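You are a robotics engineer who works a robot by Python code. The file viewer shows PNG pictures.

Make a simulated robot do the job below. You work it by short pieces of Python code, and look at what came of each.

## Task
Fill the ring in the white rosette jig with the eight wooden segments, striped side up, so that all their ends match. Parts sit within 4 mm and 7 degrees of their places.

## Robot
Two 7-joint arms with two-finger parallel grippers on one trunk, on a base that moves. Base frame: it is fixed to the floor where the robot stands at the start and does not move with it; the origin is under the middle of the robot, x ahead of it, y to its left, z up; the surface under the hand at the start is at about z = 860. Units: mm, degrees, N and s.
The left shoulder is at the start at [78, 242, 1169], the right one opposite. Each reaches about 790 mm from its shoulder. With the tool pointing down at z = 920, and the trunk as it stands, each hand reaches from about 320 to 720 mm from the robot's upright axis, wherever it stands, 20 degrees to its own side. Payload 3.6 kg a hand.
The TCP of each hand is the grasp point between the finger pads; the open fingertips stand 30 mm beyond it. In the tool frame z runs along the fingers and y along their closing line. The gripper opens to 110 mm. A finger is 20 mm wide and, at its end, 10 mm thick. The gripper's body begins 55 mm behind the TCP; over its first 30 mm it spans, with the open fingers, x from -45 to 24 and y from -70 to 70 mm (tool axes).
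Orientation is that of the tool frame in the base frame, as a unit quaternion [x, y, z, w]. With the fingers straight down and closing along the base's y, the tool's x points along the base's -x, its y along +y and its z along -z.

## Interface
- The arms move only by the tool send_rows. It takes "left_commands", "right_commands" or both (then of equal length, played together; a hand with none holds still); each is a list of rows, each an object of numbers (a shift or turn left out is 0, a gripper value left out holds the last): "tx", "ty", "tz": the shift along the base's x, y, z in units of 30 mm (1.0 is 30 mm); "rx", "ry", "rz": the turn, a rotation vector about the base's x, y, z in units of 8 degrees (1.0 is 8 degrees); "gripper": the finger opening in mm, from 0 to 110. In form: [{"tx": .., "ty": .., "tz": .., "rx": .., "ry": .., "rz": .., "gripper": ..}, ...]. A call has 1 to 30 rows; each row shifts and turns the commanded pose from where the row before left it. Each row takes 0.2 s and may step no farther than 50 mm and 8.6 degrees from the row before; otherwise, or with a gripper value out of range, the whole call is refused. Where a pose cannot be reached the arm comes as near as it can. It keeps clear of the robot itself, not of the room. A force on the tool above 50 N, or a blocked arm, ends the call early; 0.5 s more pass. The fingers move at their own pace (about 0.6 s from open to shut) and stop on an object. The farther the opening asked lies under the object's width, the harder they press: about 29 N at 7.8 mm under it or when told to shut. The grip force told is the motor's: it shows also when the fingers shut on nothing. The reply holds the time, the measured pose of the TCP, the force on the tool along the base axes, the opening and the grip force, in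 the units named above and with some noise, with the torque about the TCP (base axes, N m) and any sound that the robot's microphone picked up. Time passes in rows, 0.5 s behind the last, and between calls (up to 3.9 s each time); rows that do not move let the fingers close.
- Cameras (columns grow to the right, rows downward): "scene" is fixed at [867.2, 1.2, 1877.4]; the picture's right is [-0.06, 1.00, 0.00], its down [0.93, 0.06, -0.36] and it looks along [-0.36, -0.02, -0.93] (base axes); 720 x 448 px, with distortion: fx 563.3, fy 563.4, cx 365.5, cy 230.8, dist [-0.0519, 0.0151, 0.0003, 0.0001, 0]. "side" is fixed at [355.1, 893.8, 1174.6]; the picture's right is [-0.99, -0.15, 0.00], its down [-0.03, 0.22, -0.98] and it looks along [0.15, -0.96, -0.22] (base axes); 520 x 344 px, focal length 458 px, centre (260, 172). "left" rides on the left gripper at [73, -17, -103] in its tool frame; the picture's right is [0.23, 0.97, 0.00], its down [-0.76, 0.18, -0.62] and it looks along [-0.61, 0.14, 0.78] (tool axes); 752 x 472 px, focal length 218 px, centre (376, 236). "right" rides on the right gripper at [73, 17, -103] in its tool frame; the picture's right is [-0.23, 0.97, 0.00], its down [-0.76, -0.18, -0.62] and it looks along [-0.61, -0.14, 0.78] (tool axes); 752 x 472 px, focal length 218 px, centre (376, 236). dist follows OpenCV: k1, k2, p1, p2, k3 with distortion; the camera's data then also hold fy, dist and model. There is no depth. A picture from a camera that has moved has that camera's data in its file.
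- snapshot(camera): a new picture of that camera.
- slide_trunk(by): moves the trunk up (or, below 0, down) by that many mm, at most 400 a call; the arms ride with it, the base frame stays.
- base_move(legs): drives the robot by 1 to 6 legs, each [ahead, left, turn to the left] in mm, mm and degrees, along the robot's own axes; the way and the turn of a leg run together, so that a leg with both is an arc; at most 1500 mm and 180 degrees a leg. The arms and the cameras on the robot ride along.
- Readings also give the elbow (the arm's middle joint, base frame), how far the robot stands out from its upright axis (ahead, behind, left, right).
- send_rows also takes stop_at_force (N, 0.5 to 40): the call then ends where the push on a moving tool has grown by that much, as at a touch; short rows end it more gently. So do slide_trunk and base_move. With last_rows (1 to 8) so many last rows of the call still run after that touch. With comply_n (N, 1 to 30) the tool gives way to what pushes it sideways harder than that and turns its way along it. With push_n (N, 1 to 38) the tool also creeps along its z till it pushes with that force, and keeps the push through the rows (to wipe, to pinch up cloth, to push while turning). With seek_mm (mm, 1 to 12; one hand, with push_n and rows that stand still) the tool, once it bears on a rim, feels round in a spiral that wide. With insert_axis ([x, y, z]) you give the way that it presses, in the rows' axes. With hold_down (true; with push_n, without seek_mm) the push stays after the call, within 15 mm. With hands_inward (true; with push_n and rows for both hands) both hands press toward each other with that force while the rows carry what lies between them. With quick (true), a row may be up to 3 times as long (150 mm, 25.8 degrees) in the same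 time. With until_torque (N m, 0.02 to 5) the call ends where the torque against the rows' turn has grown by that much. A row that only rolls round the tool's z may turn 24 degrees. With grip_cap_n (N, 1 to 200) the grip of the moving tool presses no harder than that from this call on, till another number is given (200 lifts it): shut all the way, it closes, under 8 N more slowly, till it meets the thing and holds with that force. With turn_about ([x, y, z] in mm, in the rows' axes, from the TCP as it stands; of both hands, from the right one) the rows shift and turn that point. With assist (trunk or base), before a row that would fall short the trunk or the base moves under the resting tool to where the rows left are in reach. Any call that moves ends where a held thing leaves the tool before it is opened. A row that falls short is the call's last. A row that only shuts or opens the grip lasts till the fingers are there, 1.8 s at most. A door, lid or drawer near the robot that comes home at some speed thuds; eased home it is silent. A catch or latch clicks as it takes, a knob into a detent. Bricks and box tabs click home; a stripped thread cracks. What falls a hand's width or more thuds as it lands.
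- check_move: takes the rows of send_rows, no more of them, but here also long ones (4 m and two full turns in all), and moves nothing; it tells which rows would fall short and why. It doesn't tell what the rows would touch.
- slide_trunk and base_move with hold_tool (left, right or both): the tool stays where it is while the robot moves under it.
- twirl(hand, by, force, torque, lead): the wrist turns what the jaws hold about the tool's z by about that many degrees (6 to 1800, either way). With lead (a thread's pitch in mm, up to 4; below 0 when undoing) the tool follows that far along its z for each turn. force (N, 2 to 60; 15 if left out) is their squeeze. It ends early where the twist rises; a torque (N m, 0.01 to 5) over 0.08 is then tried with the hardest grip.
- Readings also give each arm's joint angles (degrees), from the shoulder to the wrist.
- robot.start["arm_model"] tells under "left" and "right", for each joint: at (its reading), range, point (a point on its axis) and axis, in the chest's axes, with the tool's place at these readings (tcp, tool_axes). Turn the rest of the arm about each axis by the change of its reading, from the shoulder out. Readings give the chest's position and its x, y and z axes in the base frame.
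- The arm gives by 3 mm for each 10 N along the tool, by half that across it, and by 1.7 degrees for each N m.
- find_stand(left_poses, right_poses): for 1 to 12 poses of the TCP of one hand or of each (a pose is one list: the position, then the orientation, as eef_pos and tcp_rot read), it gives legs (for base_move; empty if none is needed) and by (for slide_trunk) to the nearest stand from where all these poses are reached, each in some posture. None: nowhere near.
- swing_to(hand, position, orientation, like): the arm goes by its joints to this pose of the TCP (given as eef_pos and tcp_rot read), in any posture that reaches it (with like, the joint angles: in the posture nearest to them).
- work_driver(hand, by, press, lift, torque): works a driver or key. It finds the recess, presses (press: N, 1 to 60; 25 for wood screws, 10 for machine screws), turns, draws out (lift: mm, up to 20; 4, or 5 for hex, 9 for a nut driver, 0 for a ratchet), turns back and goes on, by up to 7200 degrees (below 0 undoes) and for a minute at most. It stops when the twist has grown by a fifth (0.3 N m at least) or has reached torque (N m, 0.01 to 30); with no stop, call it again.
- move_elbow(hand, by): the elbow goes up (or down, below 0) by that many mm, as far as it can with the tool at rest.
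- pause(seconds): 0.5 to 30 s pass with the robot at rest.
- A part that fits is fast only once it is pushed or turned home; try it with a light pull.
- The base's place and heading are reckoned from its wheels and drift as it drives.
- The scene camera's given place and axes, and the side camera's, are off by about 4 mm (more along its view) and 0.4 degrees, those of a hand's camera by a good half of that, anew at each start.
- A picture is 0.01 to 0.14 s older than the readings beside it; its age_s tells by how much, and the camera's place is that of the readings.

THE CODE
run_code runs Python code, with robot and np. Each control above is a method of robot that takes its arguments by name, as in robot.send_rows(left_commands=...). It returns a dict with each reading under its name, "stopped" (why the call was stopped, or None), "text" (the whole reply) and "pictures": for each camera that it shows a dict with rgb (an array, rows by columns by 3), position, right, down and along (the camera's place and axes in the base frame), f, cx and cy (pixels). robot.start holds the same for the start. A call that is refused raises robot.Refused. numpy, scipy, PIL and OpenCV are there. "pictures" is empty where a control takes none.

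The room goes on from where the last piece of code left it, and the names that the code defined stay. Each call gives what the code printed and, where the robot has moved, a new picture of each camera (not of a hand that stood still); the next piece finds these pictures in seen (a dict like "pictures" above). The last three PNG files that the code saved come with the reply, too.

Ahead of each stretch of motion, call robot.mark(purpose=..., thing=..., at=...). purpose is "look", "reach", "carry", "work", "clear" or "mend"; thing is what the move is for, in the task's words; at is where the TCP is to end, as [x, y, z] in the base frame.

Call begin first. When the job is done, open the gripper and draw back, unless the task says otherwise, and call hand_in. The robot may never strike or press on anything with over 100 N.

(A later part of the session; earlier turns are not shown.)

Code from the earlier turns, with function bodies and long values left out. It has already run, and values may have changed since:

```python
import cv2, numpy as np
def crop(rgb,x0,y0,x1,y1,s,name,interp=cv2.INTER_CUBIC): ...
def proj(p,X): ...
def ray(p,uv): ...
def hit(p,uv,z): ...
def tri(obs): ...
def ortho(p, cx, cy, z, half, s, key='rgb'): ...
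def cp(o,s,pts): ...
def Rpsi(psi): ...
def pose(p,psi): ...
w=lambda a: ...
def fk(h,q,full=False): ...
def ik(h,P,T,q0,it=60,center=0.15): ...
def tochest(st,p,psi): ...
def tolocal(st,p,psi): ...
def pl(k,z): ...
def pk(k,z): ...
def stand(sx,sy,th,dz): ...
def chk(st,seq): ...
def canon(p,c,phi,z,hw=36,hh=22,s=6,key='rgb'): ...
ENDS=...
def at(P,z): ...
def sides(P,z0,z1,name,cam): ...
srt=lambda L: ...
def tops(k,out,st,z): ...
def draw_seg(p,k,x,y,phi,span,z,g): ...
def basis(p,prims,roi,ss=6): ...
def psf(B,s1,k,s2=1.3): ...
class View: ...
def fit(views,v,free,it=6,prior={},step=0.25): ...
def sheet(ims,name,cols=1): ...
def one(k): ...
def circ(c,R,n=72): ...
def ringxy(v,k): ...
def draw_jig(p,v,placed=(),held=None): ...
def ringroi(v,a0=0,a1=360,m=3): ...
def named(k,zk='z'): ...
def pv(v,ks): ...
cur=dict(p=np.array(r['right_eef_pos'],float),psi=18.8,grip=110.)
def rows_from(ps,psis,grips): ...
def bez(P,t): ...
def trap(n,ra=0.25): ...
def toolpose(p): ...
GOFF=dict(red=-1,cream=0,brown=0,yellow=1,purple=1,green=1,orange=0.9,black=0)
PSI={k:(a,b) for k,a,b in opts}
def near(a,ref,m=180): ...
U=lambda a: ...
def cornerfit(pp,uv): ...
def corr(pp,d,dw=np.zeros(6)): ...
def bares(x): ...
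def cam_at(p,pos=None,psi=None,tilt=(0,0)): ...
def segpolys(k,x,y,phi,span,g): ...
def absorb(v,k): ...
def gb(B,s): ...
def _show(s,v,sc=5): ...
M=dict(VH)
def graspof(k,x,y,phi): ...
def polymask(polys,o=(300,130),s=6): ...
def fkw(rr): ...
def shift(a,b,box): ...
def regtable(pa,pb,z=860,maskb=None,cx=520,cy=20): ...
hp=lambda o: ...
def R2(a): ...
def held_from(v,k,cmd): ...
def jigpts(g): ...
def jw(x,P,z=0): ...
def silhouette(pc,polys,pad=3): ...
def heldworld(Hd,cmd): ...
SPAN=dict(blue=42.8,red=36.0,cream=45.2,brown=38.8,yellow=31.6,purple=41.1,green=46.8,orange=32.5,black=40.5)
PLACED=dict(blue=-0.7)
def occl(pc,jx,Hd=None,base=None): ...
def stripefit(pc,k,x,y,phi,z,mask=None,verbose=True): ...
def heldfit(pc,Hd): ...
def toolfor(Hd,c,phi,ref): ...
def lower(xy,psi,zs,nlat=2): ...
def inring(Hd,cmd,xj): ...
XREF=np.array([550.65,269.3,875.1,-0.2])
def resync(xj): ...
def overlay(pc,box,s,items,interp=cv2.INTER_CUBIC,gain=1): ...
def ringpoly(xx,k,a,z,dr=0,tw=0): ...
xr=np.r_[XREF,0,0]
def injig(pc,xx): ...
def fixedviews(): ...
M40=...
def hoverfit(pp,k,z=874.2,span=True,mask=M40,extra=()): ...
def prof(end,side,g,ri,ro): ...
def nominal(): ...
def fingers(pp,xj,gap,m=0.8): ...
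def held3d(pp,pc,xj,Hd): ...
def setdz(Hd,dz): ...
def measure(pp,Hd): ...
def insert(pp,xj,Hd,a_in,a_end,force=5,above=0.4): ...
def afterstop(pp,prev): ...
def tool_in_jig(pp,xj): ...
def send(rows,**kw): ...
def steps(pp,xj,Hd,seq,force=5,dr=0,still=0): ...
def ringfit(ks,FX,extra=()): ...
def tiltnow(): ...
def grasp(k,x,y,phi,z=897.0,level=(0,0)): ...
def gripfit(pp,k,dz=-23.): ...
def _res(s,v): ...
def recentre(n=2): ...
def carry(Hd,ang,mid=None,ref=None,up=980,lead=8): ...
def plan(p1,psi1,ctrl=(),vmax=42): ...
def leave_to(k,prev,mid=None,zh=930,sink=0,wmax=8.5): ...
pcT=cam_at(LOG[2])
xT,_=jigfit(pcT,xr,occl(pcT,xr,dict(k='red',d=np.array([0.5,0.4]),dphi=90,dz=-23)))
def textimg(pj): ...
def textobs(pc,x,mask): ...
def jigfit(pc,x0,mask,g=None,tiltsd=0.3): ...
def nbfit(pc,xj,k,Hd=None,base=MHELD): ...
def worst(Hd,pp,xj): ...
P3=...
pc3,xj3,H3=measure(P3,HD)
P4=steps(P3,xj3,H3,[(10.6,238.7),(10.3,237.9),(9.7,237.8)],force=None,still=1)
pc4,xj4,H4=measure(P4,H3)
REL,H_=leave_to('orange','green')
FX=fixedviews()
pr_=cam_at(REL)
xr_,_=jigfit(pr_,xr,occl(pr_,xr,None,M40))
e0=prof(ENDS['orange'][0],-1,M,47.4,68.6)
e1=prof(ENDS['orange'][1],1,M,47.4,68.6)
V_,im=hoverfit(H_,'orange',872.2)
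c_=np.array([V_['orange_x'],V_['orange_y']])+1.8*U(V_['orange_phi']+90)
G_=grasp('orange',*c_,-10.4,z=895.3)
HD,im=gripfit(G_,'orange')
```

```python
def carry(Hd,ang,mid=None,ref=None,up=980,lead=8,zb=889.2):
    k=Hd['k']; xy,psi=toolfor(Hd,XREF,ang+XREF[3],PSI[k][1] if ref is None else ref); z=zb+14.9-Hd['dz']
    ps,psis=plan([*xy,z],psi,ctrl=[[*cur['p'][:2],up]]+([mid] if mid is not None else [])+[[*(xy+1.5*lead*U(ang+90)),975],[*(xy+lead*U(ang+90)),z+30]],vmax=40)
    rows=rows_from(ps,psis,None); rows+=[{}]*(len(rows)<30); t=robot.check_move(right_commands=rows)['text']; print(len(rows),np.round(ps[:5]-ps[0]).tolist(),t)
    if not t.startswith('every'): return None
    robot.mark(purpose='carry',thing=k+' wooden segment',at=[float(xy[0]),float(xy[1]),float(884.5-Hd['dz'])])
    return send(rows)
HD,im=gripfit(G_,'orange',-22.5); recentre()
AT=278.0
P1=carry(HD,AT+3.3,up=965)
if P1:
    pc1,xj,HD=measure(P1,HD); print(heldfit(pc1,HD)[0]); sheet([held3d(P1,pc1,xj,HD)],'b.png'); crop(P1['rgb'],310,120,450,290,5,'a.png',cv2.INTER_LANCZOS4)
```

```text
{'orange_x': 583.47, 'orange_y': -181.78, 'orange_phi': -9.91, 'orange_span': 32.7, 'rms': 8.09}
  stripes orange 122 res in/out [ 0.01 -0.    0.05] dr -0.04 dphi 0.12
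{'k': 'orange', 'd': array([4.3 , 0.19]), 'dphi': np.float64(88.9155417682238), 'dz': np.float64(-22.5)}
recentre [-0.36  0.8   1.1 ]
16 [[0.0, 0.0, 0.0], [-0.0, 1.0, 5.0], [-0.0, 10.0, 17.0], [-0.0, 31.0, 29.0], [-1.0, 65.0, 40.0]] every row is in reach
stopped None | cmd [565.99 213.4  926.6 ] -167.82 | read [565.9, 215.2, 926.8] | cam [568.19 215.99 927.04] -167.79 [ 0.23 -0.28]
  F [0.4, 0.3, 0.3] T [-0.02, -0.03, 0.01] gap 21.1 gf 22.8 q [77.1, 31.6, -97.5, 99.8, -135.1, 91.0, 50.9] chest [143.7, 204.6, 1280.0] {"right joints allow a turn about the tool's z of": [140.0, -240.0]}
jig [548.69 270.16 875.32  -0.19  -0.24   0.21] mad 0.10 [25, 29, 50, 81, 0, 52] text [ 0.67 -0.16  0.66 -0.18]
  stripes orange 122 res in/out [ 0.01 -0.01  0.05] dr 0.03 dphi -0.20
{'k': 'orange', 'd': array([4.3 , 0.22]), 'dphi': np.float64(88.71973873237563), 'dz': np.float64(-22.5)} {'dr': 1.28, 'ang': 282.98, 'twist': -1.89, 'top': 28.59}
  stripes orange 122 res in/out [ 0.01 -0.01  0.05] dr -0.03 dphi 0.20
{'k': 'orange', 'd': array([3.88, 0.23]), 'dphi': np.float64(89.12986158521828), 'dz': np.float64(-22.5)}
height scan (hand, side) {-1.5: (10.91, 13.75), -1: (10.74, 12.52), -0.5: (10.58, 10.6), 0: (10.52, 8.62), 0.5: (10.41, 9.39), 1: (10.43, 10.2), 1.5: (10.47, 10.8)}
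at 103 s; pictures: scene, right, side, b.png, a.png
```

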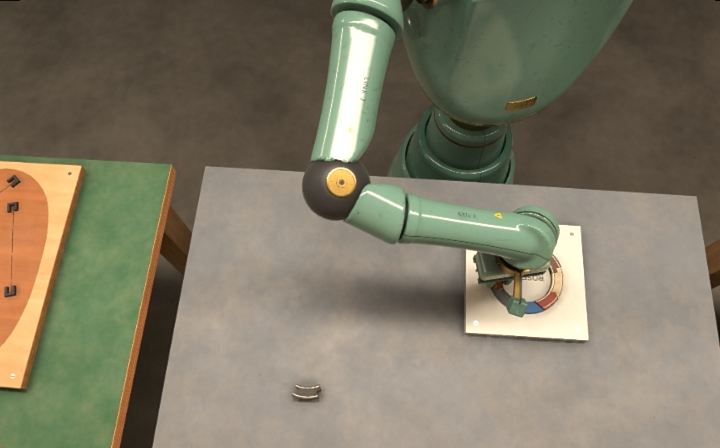

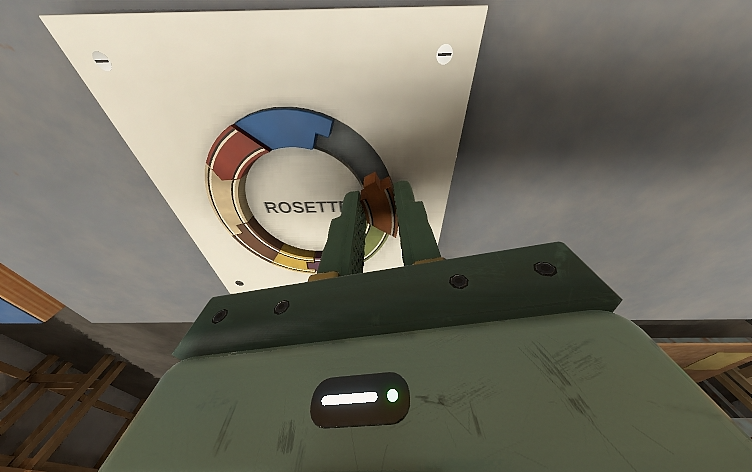

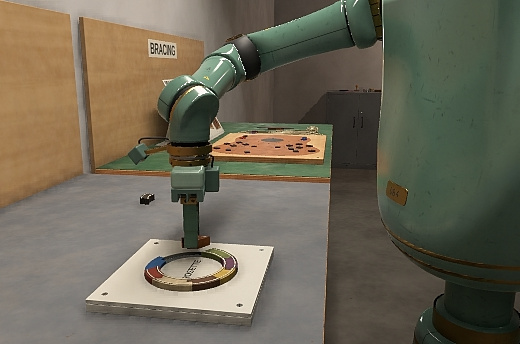

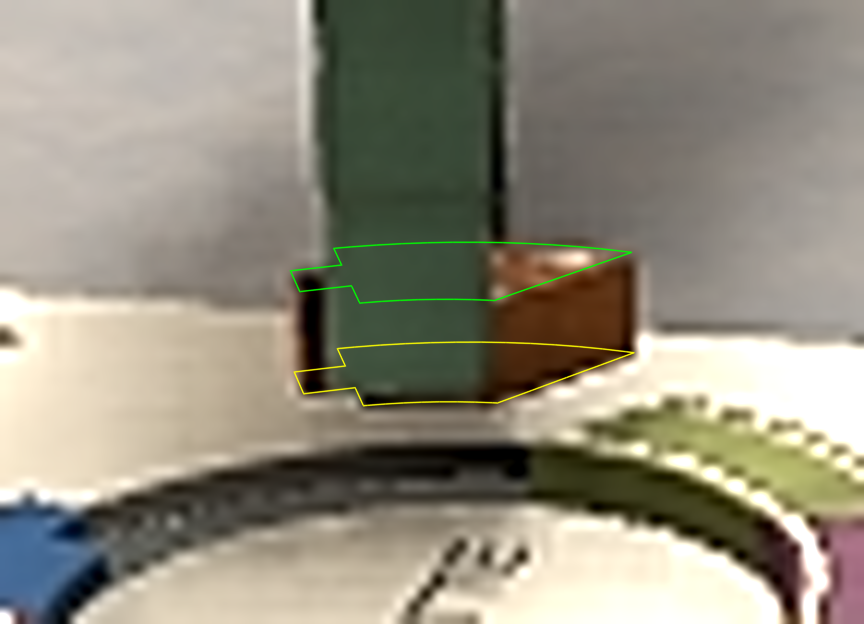

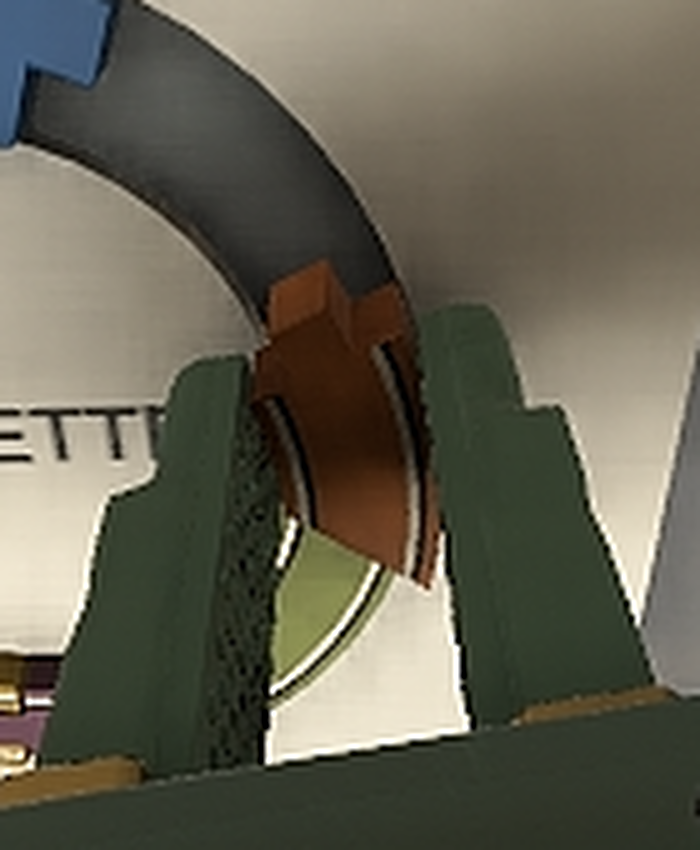

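```python
TH=0.5
def textimg(pj):
    o=ortho(pj,0,0,TH,42,4,'rgbf').mean(2); bg=cv2.morphologyEx(gb(o,4),cv2.MORPH_CLOSE,np.ones((71,71),np.uint8)); return gb(np.clip(1-o/bg,-0.3,1),1.5)
TPL=textimg(injig(pcT,xT))
def textobs(pc,x,mask):
    pj=injig(pc,x); T=textimg(pj); mo=ortho(dict(pj,m=mask.astype(np.float32)),0,0,0,42,4,'m')>0.2; out=[]
    for yc in(-24,-8,8,24):
        r0,r1,c0,c1=168-32,168+32,168+4*yc-40,168+4*yc+40
        if mo[r0-4:r1+4,c0-4:c1+4].any(): continue
        R_=cv2.matchTemplate(T[r0-10:r1+10,c0-10:c1+10],TPL[r0:r1,c0:c1],cv2.TM_CCOEFF_NORMED); i,j=np.unravel_index(R_.argmax(),R_.shape)
        if R_.max()<0.8 or min(i,j)<1 or max(i,j)>19: continue
        sub=lambda a,b,c:0.5*(a-c)/(a-2*b+c); d=np.array([i-10+sub(*R_[i-1:i+2,j]),j-10+sub(*R_[i,j-1:j+2])])/4
        out.append(([0,yc,TH],proj(pj,[d[0],yc+d[1],TH])))
    return out
pc1,xj,HD=measure(P1,HD)
P2=steps(P1,xj,HD,[(27.4,AT+3.8),(25.4,AT+3.3),(23.2,AT+2.9),(21,AT+2.5),(19.0,AT+2.2),(17.4,AT+1.95),(16.3,AT+1.8)],force=8)
pc2,xj2,HD=measure(P2,HD)
```

```text
jig [548.7  270.17 875.23  -0.2   -0.21   0.19] mad 0.09 [25, 29, 50, 81, 0, 52] text [0.12 0.07 0.13 0.05]
  stripes orange 122 res in/out [ 0.01 -0.01  0.05] dr 0.00 dphi -0.01
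{'k': 'orange', 'd': array([4.3 , 0.23]), 'dphi': np.float64(88.713061299187), 'dz': np.float64(-22.5)} {'dr': 1.28, 'ang': 282.98, 'twist': -1.89, 'top': 28.7}
stopped None | cmd [562.57 213.93 914.2 ] -169.11 | read [563.1, 216.2, 915.3] | cam [564.63 218.24 914.22] -168.98 [-0.28 -0.05]
  F [-0.3, 0.2, -0.6] T [0.0, 0.0, 0.02] gap 21.1 gf 22.9 q [75.6, 30.5, -97.9, 98.5, -135.9, 90.5, 52.5] chest [143.7, 204.6, 1280.0] {"right joints allow a turn about the tool's z of": [140.0, -240.0]}
jig [548.98 269.29 876.11  -0.33   0.25  -0.1 ] mad 0.01 [25, 29, 0, 76, 0, 55] text [ 0.02 -0.03  0.01 -0.09]
  stripes orange 122 res in/out [ 0.01 -0.01  0.05] dr -0.00 dphi 0.01
{'k': 'orange', 'd': array([4.3 , 0.22]), 'dphi': np.float64(88.72368830895384), 'dz': np.float64(-22.5)} {'dr': -0.91, 'ang': 279.8, 'twist': 0.14, 'top': 15.82}
at 105 s; pictures: scene, right, side
```

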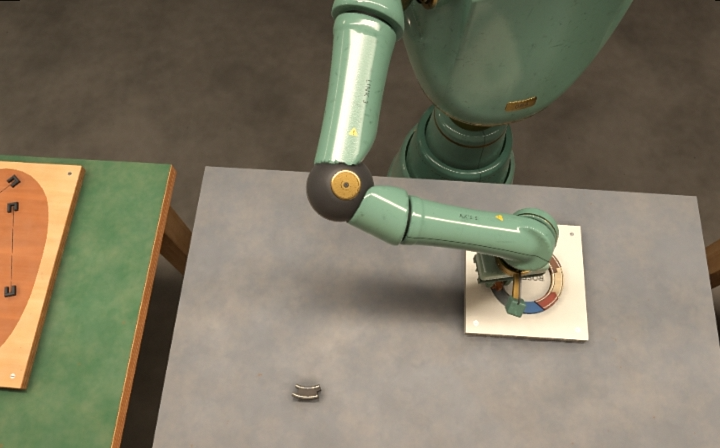

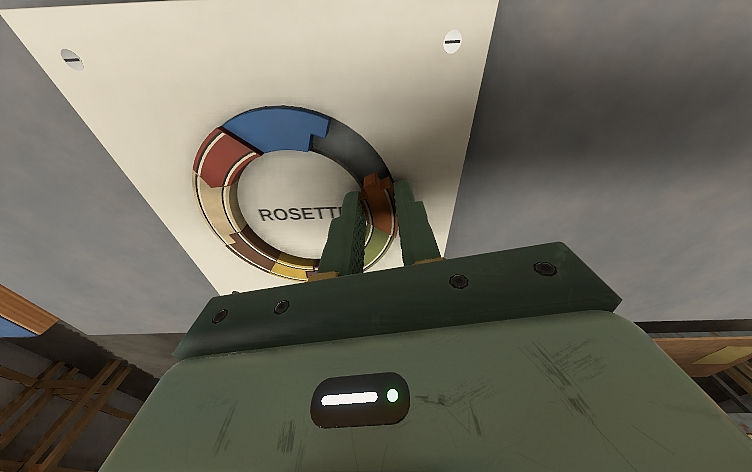

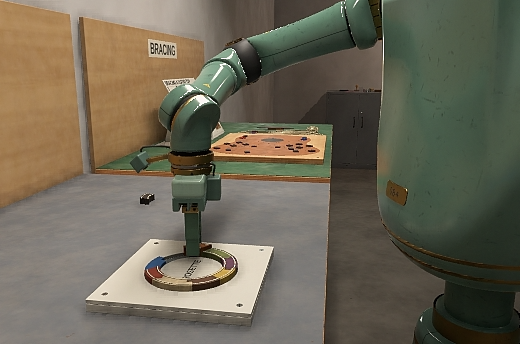

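```python
P2b=steps(P2,xj2,HD,[(15.7,AT+1.7),(15.5,AT+1.6)],force=8)
pc2,xj2,HD=measure(P2b,HD); P3=None; ir=inring(HD,P2b['cmd'],xj2)
if abs(ir['dr'])<0.55:
    a0=max(ir['ang'],AT+0.3); tt=[min(ir['top'],15.2),14.0,12.7,11.5,10.6,10.0,9.6]; aa=a0+(AT-0.3-a0)*np.array([0.05,0.15,0.35,0.6,0.85,1,1])
    P3=steps(P2b,xj2,HD,list(zip(tt,aa)),force=10,still=1)
    pc3,xj3,H3=measure(P3,HD)
    crop(P3['rgb'],310,120,450,290,5,'a.png',cv2.INTER_LANCZOS4)
```

```text
stopped None | cmd [562.52 212.97 913.88] -169.45 | read [563.3, 214.9, 912.6] | cam [564.28 216.16 913.49] -169.52 [-0.15 -0.  ]
  F [1.1, -0.7, -0.9] T [-0.02, 0.0, -0.01] gap 21.1 gf 23.1 q [75.5, 30.6, -97.8, 98.4, -136.0, 90.5, 52.8] chest [143.7, 204.5, 1280.0] {"right joints allow a turn about the tool's z of": [140.0, -240.0]}
jig [548.58 269.01 876.45  -0.11   0.24  -0.07] mad 0.10 [24, 29, 11, 75, 0, 55] text [0.09 0.1  0.07 0.05]
  stripes orange 122 res in/out [ 0.01 -0.    0.05] dr -0.00 dphi -0.02
{'k': 'orange', 'd': array([4.3 , 0.22]), 'dphi': np.float64(88.70131520691244), 'dz': np.float64(-22.5)} {'dr': -0.21, 'ang': 279.81, 'twist': -0.46, 'top': 15.15}
stopped None | cmd [560.47 212.33 908.33] -171.11 | read [562.7, 215.5, 907.6] | cam [561.94 216.05 908.85] -171.19 [-0.07  0.04]
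  F [-0.4, 0.4, 1.0] T [0.05, 0.01, 0.02] gap 21.1 gf 23.6 q [74.6, 30.8, -97.5, 98.3, -136.5, 90.0, 54.5] chest [143.5, 204.6, 1280.0] {"right joints allow a turn about the tool's z of": [140.0, -240.0]}
jig [547.97 269.16 875.86  -0.12   0.05  -0.15] mad 0.10 [24, 30, 19, 68, 0, 55] text [0.14 0.08 0.14 0.04]
  stripes orange 122 res in/out [ 0.   -0.    0.05] dr -0.00 dphi -0.05
{'k': 'orange', 'd': array([4.3 , 0.22]), 'dphi': np.float64(88.65123717845812), 'dz': np.float64(-22.5)} {'dr': 0.23, 'ang': 278.29, 'twist': -0.62, 'top': 10.0}
at 107 s; pictures: scene, right, side, a.png
```

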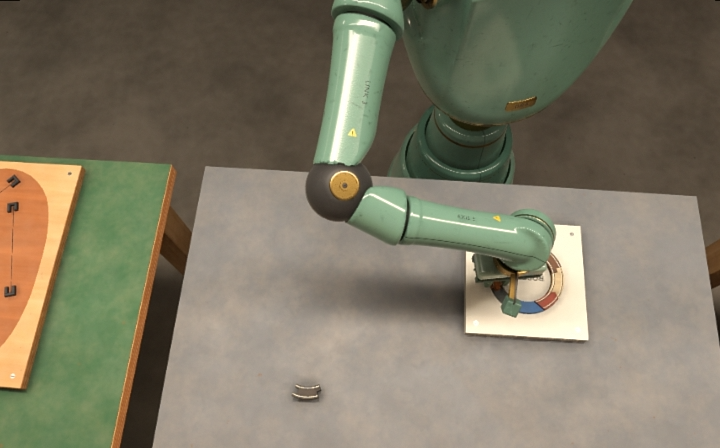

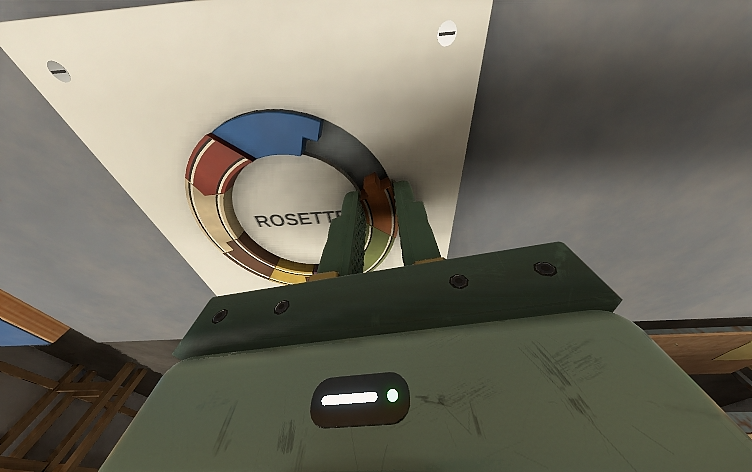

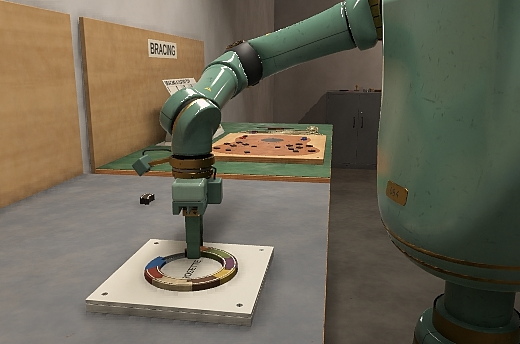

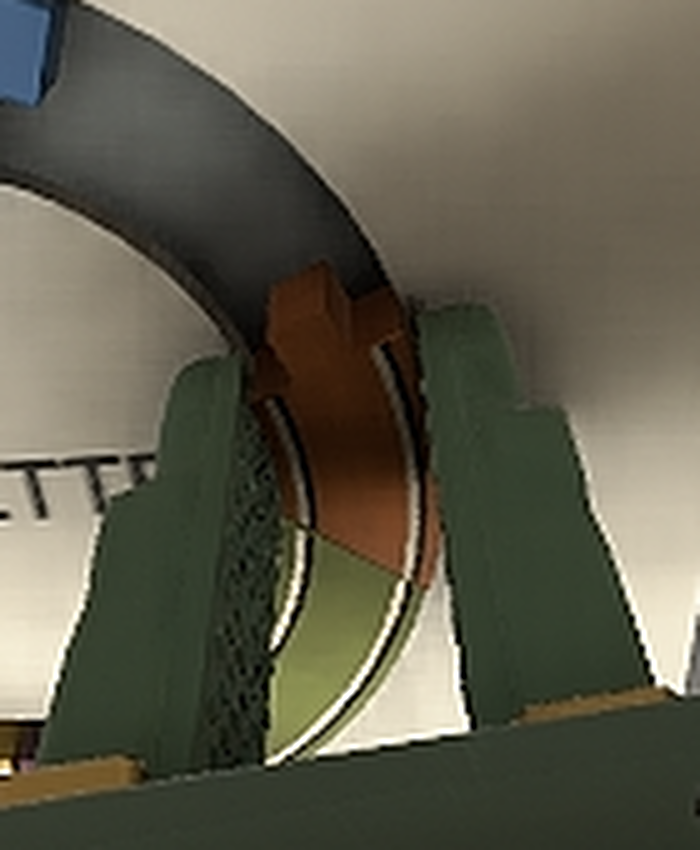

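```python
PLACED.update(orange=278.3); resync(xj3)
REL,H_=leave_to('black','orange',sink=0.5)
V_,im=hoverfit(H_,'black')
FX=fixedviews(); ringfit(['green','orange'],FX)
pr_=cam_at(REL); xr_,_=jigfit(pr_,xr,occl(pr_,xr,None,M40)); OR=nbfit(pr_,xr_,'orange',None,M40)
u=dict(M,jx=0,jy=0,jz=0,blue_phi=-0.11,blue_span=43.4,blue_e0=0,blue_e1=0,red_phi=40.3,red_span=35.7,red_dz=-0.2,red_e0=0,red_e1=0)
vs=[View(injig(a,b),lambda p,v:draw_jig(p,v,['red']),u,pad=1,ss=8,roif=ringroi(u,-34,40,2)) for a,b in((pr_,xr_),(pc1,xj))]; fr=['blue_e0','blue_e1','bh','bwi','bwo','step','gap','red_phi']; u=fit(vs,u,fr,8,step=0.25); pv(u,fr)
sheet([im,vs[0].show(u,3)],'a.png')
```

```text
17 [[0.0, 0.0, 0.0], [0.2, -0.3, 4.3], [3.4, -5.1, 15.8], [13.1, -19.5, 28.6], [28.9, -43.2, 39.1]] every row is in reach
stopped None | cmd [563.07 212.45 907.09] -171.18 | read [562.4, 215.3, 907.6] | cam [561.59 215.95 908.91] -171.2 [-0.07  0.02]
  F [1.7, -1.0, 1.9] T [0.0, -0.05, -0.03] gap 39.7 gf 0.1 q [74.6, 30.8, -97.5, 98.4, -136.6, 90.1, 54.6] chest [143.7, 204.5, 1280.0] {"right joints allow a turn about the tool's z of": [140.0, -240.0]}
stopped None | cmd [ 780.85 -112.62  930.  ] -87.0 | read [780.2, -110.9, 930.0] | cam [ 779.35 -108.88  931.07] -87.05 [0.35 0.05]
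  F [-0.7, -0.3, -0.1] T [0.03, 0.01, 0.02] gap 40.4 gf 0.1 q [82.0, 50.5, -103.1, 49.2, -103.3, 80.1, -99.3] chest [143.9, 204.5, 1279.9] {"right joints allow a turn about the tool's z of": [270.0, -70.0]}
{'black_x': 782.38, 'black_y': -112.76, 'black_phi': 2.9, 'black_span': 38.27, 'sd': 7.45, 'rms': 10.78}
jig [550.46 269.65 876.48  -0.13  -0.08   0.1 ] mad 0.10 [15, 21, 84, 73, 0, 18] text []
{'green_phi': 238.1, 'green_dz': -0.21, 'green_dr': -0.25, 'green_dphi': 0.57, 'rms': 5.35}
{'orange_phi': 278.06, 'orange_dz': -0.31, 'orange_dr': 0.36, 'orange_dphi': -0.03, 'rms': 4.95}
jig [550.95 269.49 874.69  -0.16  -0.01  -0.1 ] mad 0.00 [25, 29, 18, 68, 0, 40] text [0.07 0.11 0.09 0.07]
  seated orange ang 278.20 dr 0.30 twist 0.02
{'blue_e0': 0.25, 'blue_e1': 0.03, 'bh': 4.67, 'bwi': 10.8, 'bwo': 10.38, 'step': 4.06, 'gap': 0.38, 'red_phi': 39.84, 'rms': 4.65}
at 112 s; pictures: scene, right, side, a.png
```

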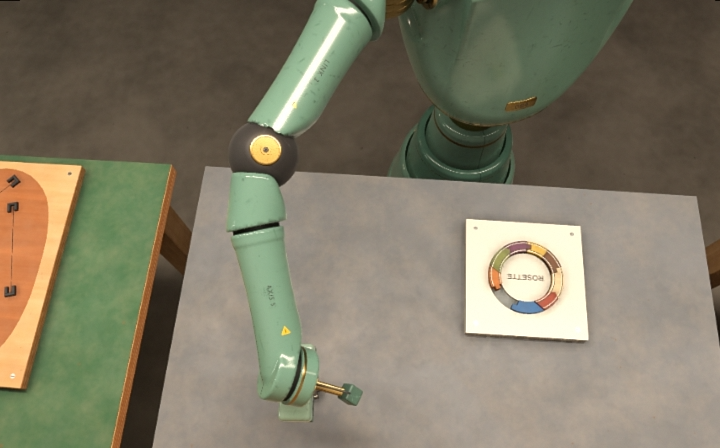

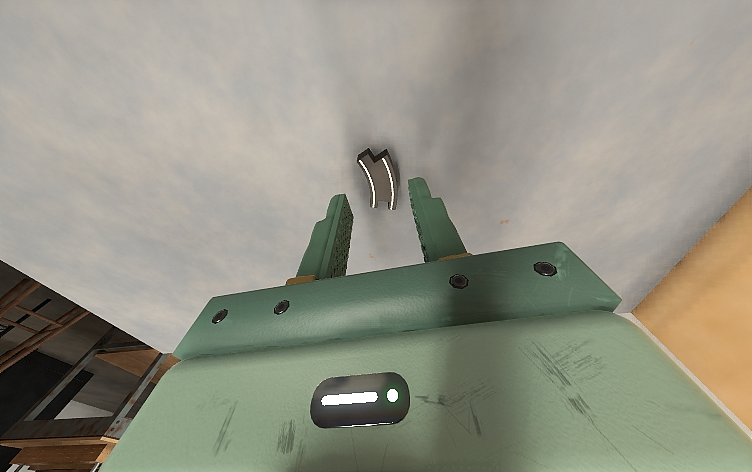

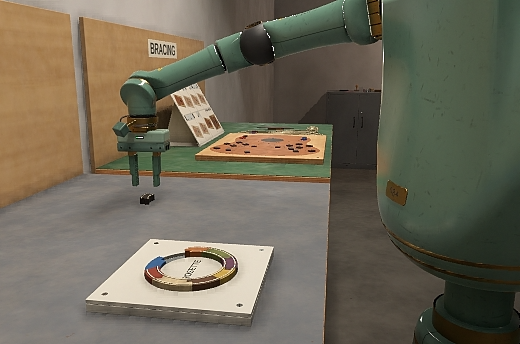

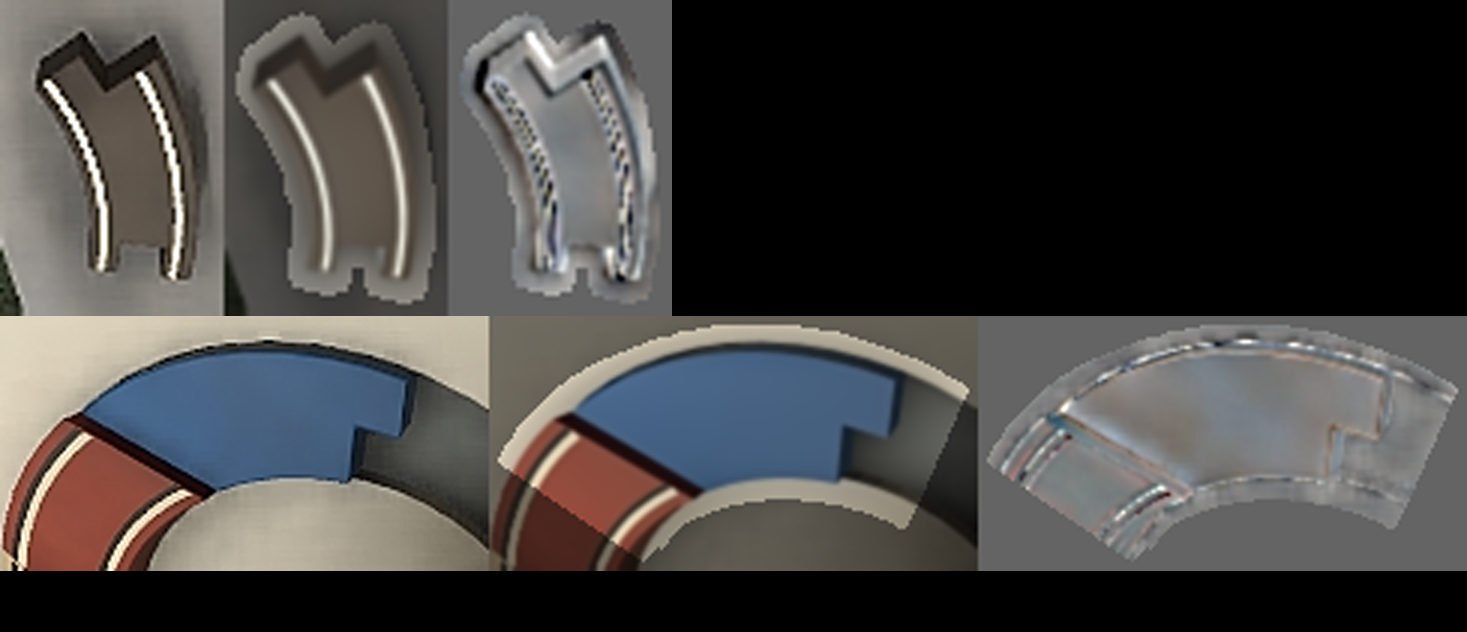

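```python
PLACED.update(green=238.15,orange=278.15,red=40.1)
def endscan(vw,v,k):
    fr=[k+'_'+a for a in('x','y','phi')]
    for rep in range(2):
        for e in('_e1','_e0'):
            v=min(({**v,k+e:d} for d in np.arange(-2.4,2.5,0.15)),key=lambda v:np.mean(vw.res(v)**2))
        absorb(v,k); v=fit([vw],v,fr,4,step=0.25)
    pv(v,fr+[k+'_span']); return v
v=dict(V_,z=873.4,sd=7.49); vw=View(cam_at(H_),named('black'),v,mask=M40,pad=5,ss=12); V_=endscan(vw,v,'black'); im0=vw.show(V_,4)
G_=grasp('black',V_['black_x'],V_['black_y'],3.0,z=896.5)
HD,im=gripfit(G_,'black'); sheet([im0,im],'a.png')
```

```text
{'black_x': 782.35, 'black_y': -113.27, 'black_phi': 2.75, 'black_span': 38.86, 'rms': 10.63}
stopped None | cmd [ 781.9  -113.29  896.5 ] -87.0 | read [779.5, -110.4, 896.4] | cam [ 779.11 -110.82  897.92] -87.25 [0.24 0.09]
  F [-0.4, -0.4, 0.7] T [0.0, 0.0, 0.0] gap 21.5 gf 23.2 q [77.1, 46.6, -101.6, 41.9, -100.8, 76.7, -101.6] chest [143.5, 204.4, 1280.0] {"right joints allow a turn about the tool's z of": [270.0, -70.0]}
{'black_x': 782.28, 'black_y': -113.44, 'black_phi': 3.01, 'black_span': 39.29, 'rms': 7.74}
  stripes black 201 res in/out [ 0.05 -0.06  0.08] dr 0.02 dphi -0.18
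{'k': 'black', 'd': array([0.17, 0.4 ]), 'dphi': np.float64(89.83434325462969), 'dz': np.float64(-23.0)}
at 113 s; pictures: scene, right, side, a.png
```

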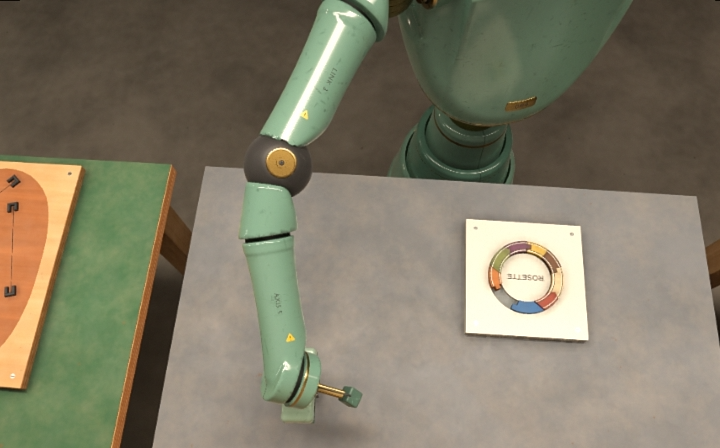

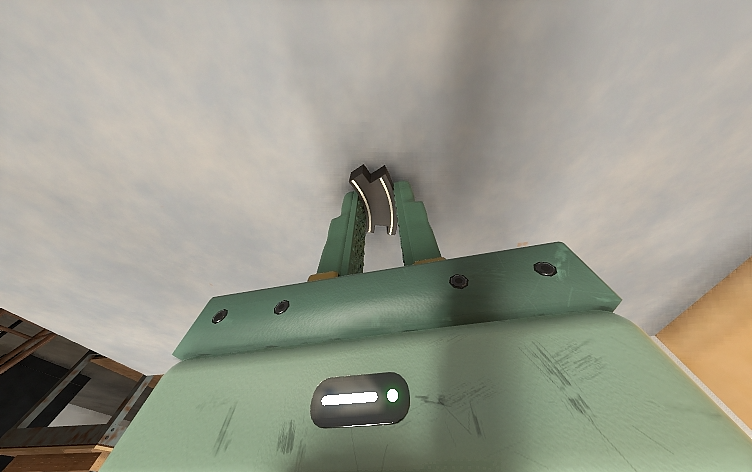

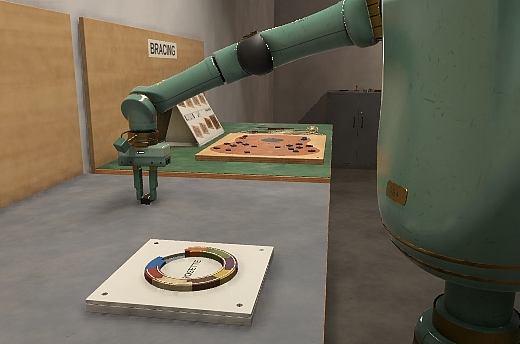

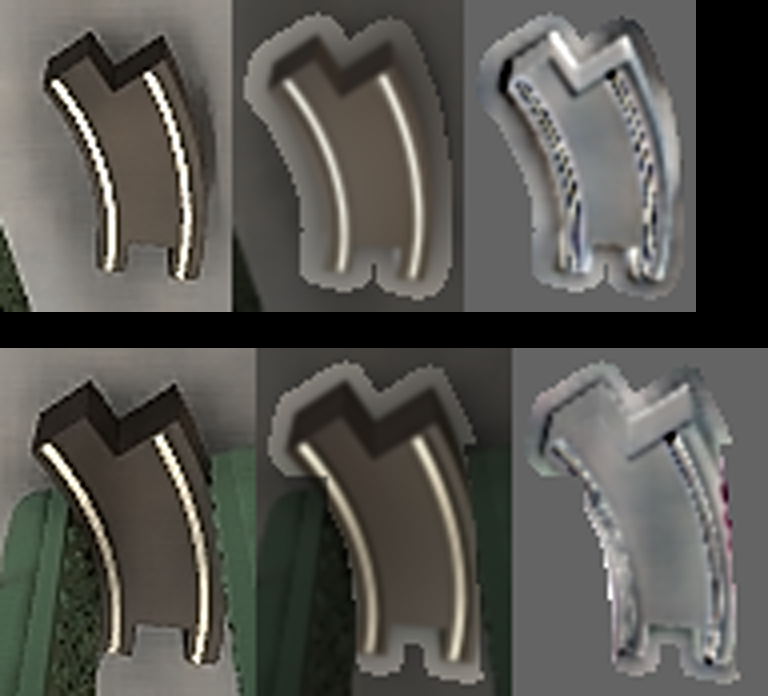

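```python
M['step']=3.9; HD,im=gripfit(G_,'black',-23.9); recentre(); SPAN['black']=39.8
AT=316.6
P1=carry(HD,AT,up=965,lead=0)
if P1:
    pc1,xj,HD=measure(P1,HD); sheet([held3d(P1,pc1,xj,HD)],'b.png'); crop(P1['rgb'],310,110,450,280,5,'a.png',cv2.INTER_LANCZOS4)
```

```text
{'black_x': 782.22, 'black_y': -113.94, 'black_phi': 3.03, 'black_span': 39.74, 'rms': 7.1}
  stripes black 201 res in/out [0.   0.   0.06] dr 0.02 dphi -0.13
{'k': 'black', 'd': array([0.66, 0.3 ]), 'dphi': np.float64(89.90367248495716), 'dz': np.float64(-23.899999999999977)}
recentre [-1.78  0.51  0.4 ]
16 [[0.0, 0.0, 0.0], [-0.0, 1.0, 5.0], [-5.0, 8.0, 17.0], [-15.0, 28.0, 29.0], [-31.0, 57.0, 40.0]] every row is in reach
stopped None | cmd [592.95 229.93 928.  ] -133.5 | read [592.7, 232.2, 927.2] | cam [593.82 233.41 928.81] -133.0 [0.02 0.11]
  F [0.1, -0.1, -0.4] T [-0.02, -0.01, -0.01] gap 21.5 gf 23.3 q [81.0, 27.4, -101.1, 91.5, -128.3, 87.2, 13.5] chest [144.0, 204.4, 1281.7] {"right joints allow a turn about the tool's z of": [180.0, -190.0]}
jig [550.44 270.23 875.66  -0.57  -0.    -0.09] mad 0.10 [0, 0, 52, 63, 44, 27] text [ 0.03 -0.03  0.05 -0.06  0.07 -0.11]
  stripes black 200 res in/out [-0.    0.    0.06] dr 0.02 dphi 0.09
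{'k': 'black', 'd': array([0.66, 0.32]), 'dphi': np.float64(89.99076962402475), 'dz': np.float64(-23.899999999999977)} {'dr': 0.81, 'ang': 316.46, 'twist': 0.6, 'top': 28.37}
height scan (hand, side) {-1.5: (13.21, 17.59), -1: (13.01, 15.25), -0.5: (12.93, 12.47), 0: (12.87, 11.37), 0.5: (12.97, 11.61), 1: (13.11, 13.43), 1.5: (13.41, 15.85)}
at 117 s; pictures: scene, right, side, b.png, a.png
```

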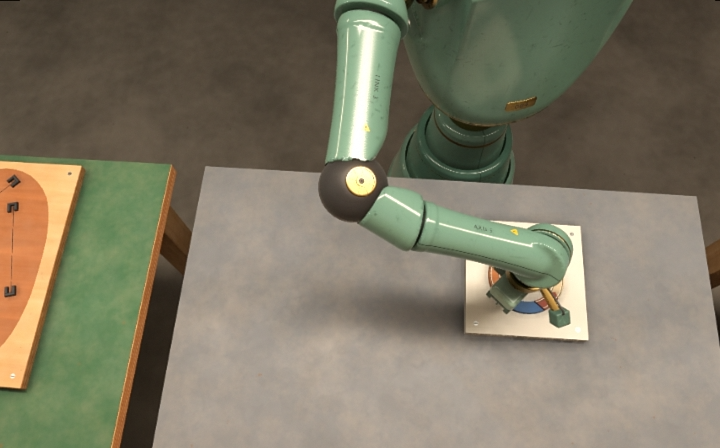

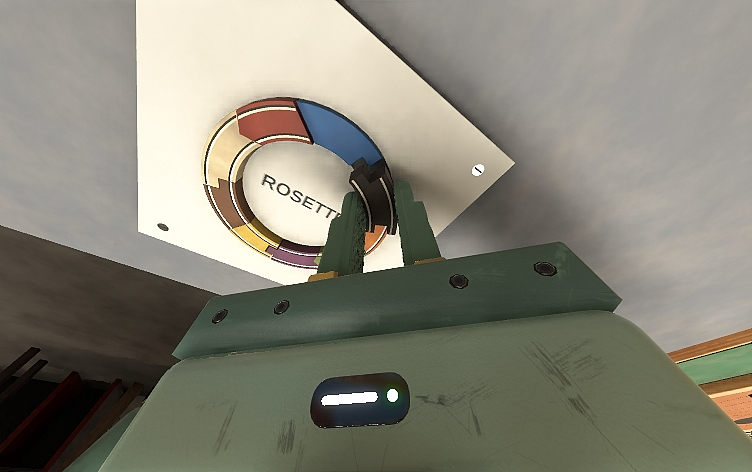

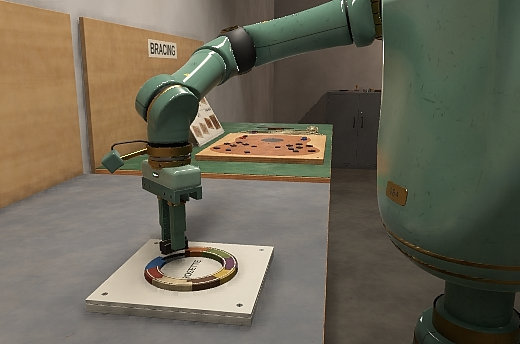

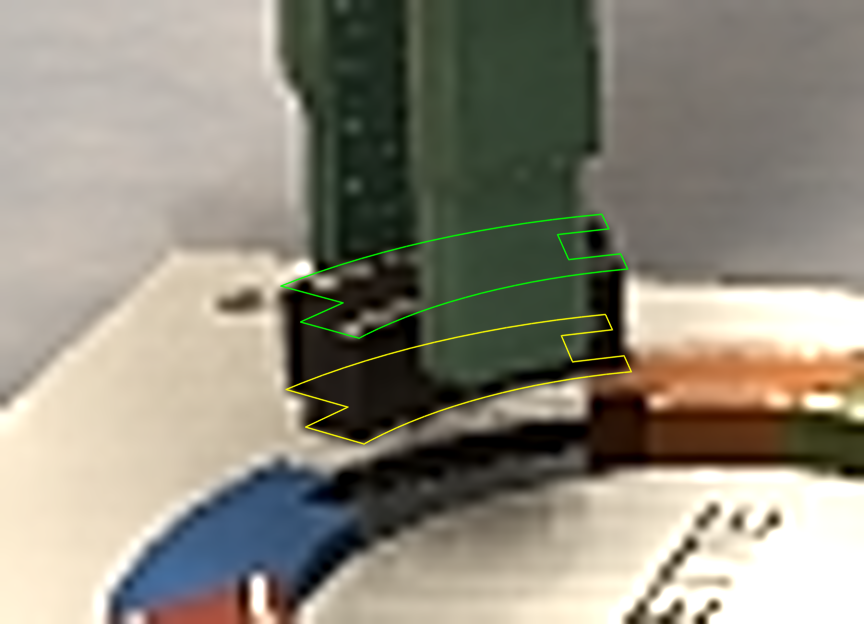

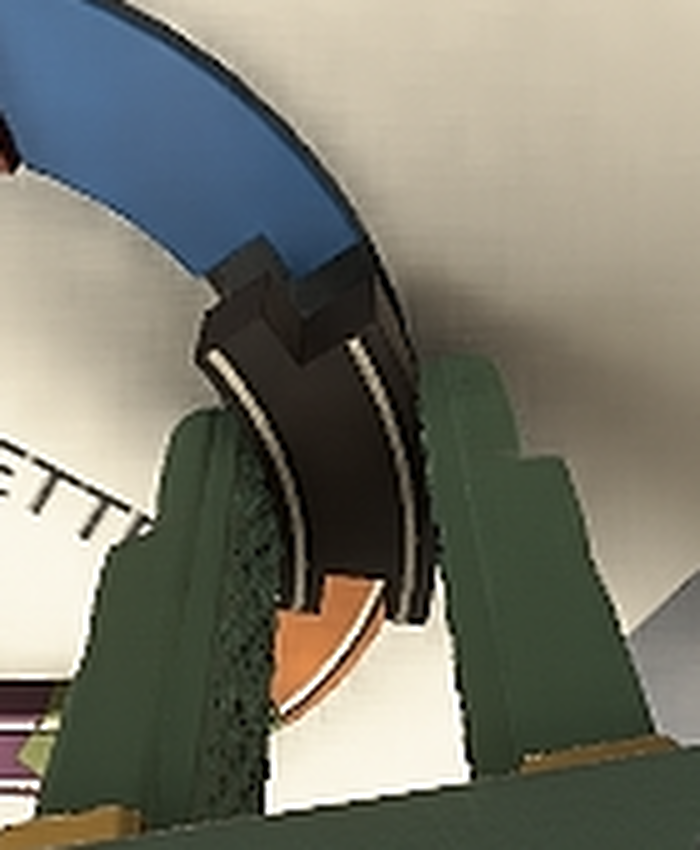

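```python
P2=steps(P1,xj,HD,[(27.3,AT),(26.0,AT),(25.1,AT)],force=8,dr=0.2)
pc2,xj2,HD=measure(P2,HD); ir=inring(HD,P2['cmd'],xj2); cw=ir['dr']+0.34*ir['twist']; print('slot end',cw)
if abs(cw-0.3)<0.6 and abs(ir['ang']-AT)<1.4:
    P2=steps(P2,xj2,HD,[(min(24.6,ir['top']),AT),(23.6,AT),(22.2,AT),(20.6,AT),(19.1,AT),(17.8,AT),(16.8,AT),(16.1,AT)],force=8,dr=0.15)
    pc2,xj2,HD=measure(P2,HD)
crop(P2['rgb'],310,110,450,280,5,'a.png',cv2.INTER_LANCZOS4)
```

```text
stopped None | cmd [592.61 230.46 924.73] -133.96 | read [591.1, 231.6, 924.1] | cam [593.31 232.4  924.2 ] -133.58 [-0.05  0.06]
  F [-0.1, 0.6, 0.0] T [0.0, -0.03, -0.01] gap 21.5 gf 23.6 q [80.5, 27.2, -101.1, 91.0, -128.5, 86.9, 13.9] chest [144.1, 204.4, 1281.7] {"right joints allow a turn about the tool's z of": [180.0, -190.0]}
jig [550.16 270.16 875.97  -0.57   0.03  -0.12] mad 0.10 [0, 0, 52, 64, 42, 28] text [ 0.03 -0.03  0.07 -0.06  0.05 -0.14]
  stripes black 200 res in/out [0.   0.   0.06] dr 0.00 dphi 0.01
{'k': 'black', 'd': array([0.66, 0.32]), 'dphi': np.float64(89.99878566324267), 'dz': np.float64(-23.899999999999977)} {'dr': 0.36, 'ang': 316.84, 'twist': -0.24, 'top': 24.79}
slot end 0.2784
stopped None | cmd [592.29 230.43 916.04] -133.97 | read [592.8, 231.9, 916.3] | cam [593.53 236.03 917.67] -133.49 [0.02 0.08]
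  F [0.1, 0.5, 0.2] T [0.03, 0.0, 0.01] gap 21.5 gf 23.3 q [79.7, 26.6, -101.2, 90.0, -128.8, 86.2, 14.0] chest [144.1, 204.4, 1281.7] {"right joints allow a turn about the tool's z of": [180.0, -190.0]}
jig [549.99 268.92 875.22  -0.61   0.02  -0.1 ] mad 0.10 [0, 0, 52, 63, 36, 28] text [ 0.06 -0.07  0.08 -0.14]
  stripes black 200 res in/out [-0.    0.    0.06] dr 0.00 dphi 0.02
{'k': 'black', 'd': array([0.66, 0.32]), 'dphi': np.float64(90.01800304935674), 'dz': np.float64(-23.899999999999977)} {'dr': -0.58, 'ang': 317.64, 'twist': -0.98, 'top': 16.86}
at 120 s; pictures: scene, right, side, a.png
```

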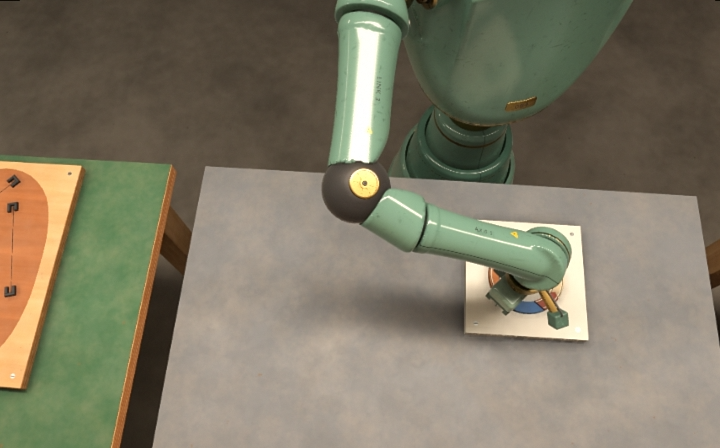

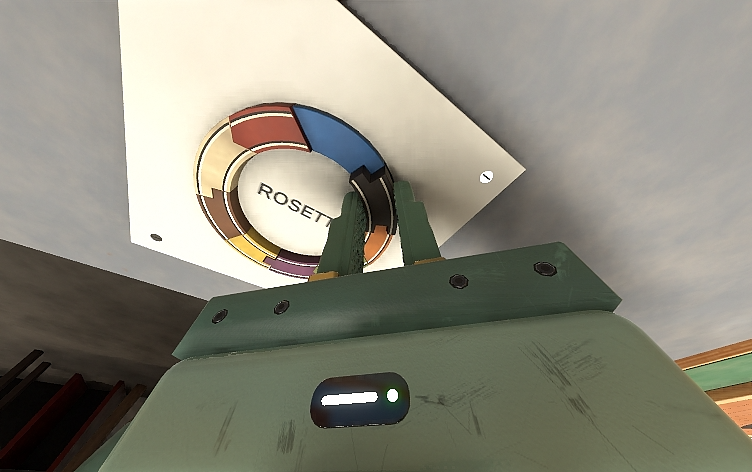

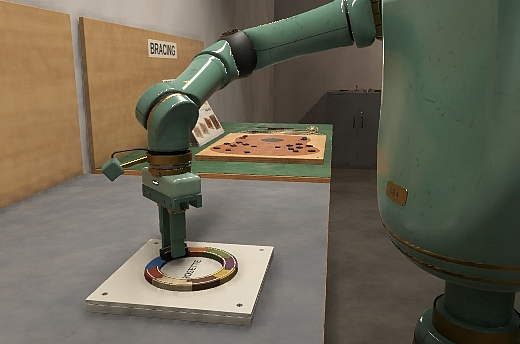

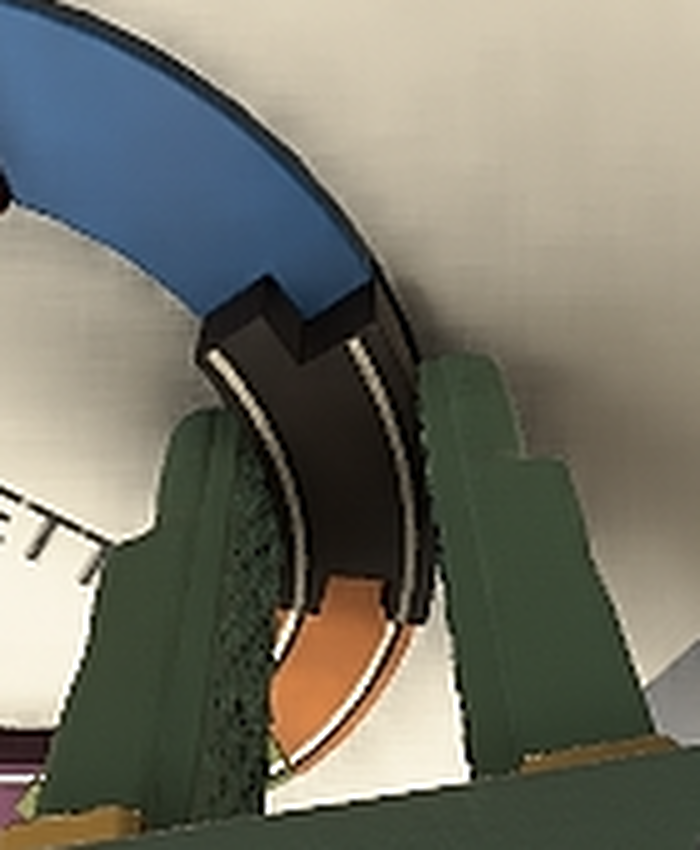

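```python
AT=316.9
P2b=steps(P2,xj2,HD,[(16.3,AT+0.2),(15.6,AT)],force=8)
pc2,xj2,HD=measure(P2b,HD); P3=None; ir=inring(HD,P2b['cmd'],xj2)
if abs(ir['dr'])<0.55:
    a0=float(np.clip(ir['ang'],316.2,317.4))
    P3=steps(P2b,xj2,HD,[(t,a0) for t in(min(ir['top'],15.2),14.0,12.7,11.5,10.6,10.0,9.5)],force=10,still=1)
    pc3,xj3,H3=measure(P3,HD)
    crop(P3['rgb'],310,110,450,280,5,'a.png',cv2.INTER_LANCZOS4)
```

```text
stopped None | cmd [592.2  229.49 914.78] -133.72 | read [592.7, 231.2, 914.6] | cam [592.85 231.74 914.76] -133.66 [0.09 0.11]
  F [-0.5, 0.7, -0.7] T [0.0, -0.01, 0.0] gap 21.5 gf 22.9 q [79.5, 26.9, -101.3, 90.2, -128.9, 86.0, 14.2] chest [144.0, 204.3, 1281.7] {"right joints allow a turn about the tool's z of": [180.0, -190.0]}
jig [550.22 269.44 875.59  -0.33  -0.    -0.06] mad 0.10 [0, 0, 51, 63, 36, 28] text [ 0.06 -0.06  0.06 -0.14]
  stripes black 200 res in/out [ 0.   -0.    0.05] dr 0.00 dphi 0.01
{'k': 'black', 'd': array([0.66, 0.33]), 'dphi': np.float64(90.02948383986609), 'dz': np.float64(-23.899999999999977)} {'dr': 0.2, 'ang': 316.1, 'twist': 0.53, 'top': 15.25}
stopped None | cmd [592.13 229.7  909.03] -134.16 | read [592.8, 231.7, 908.2] | cam [592.47 232.31 909.99] -134.08 [-0.02  0.16]
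  F [-0.2, 1.1, 0.0] T [0.08, 0.04, -0.02] gap 21.5 gf 22.9 q [78.8, 26.7, -101.3, 89.5, -129.1, 85.4, 14.5] chest [144.0, 204.5, 1281.7] {"right joints allow a turn about the tool's z of": [180.0, -190.0]}
jig [550.19 269.63 875.48  -0.27   0.05  -0.12] mad 0.10 [0, 0, 50, 63, 33, 28] text [ 0.05 -0.07  0.07 -0.14]
  stripes black 200 res in/out [ 0.   -0.    0.05] dr -0.00 dphi 0.00
{'k': 'black', 'd': array([0.66, 0.32]), 'dphi': np.float64(90.03126062845996), 'dz': np.float64(-23.899999999999977)} {'dr': 0.16, 'ang': 316.02, 'twist': 0.12, 'top': 9.6}
at 123 s; pictures: scene, right, side, a.png
```

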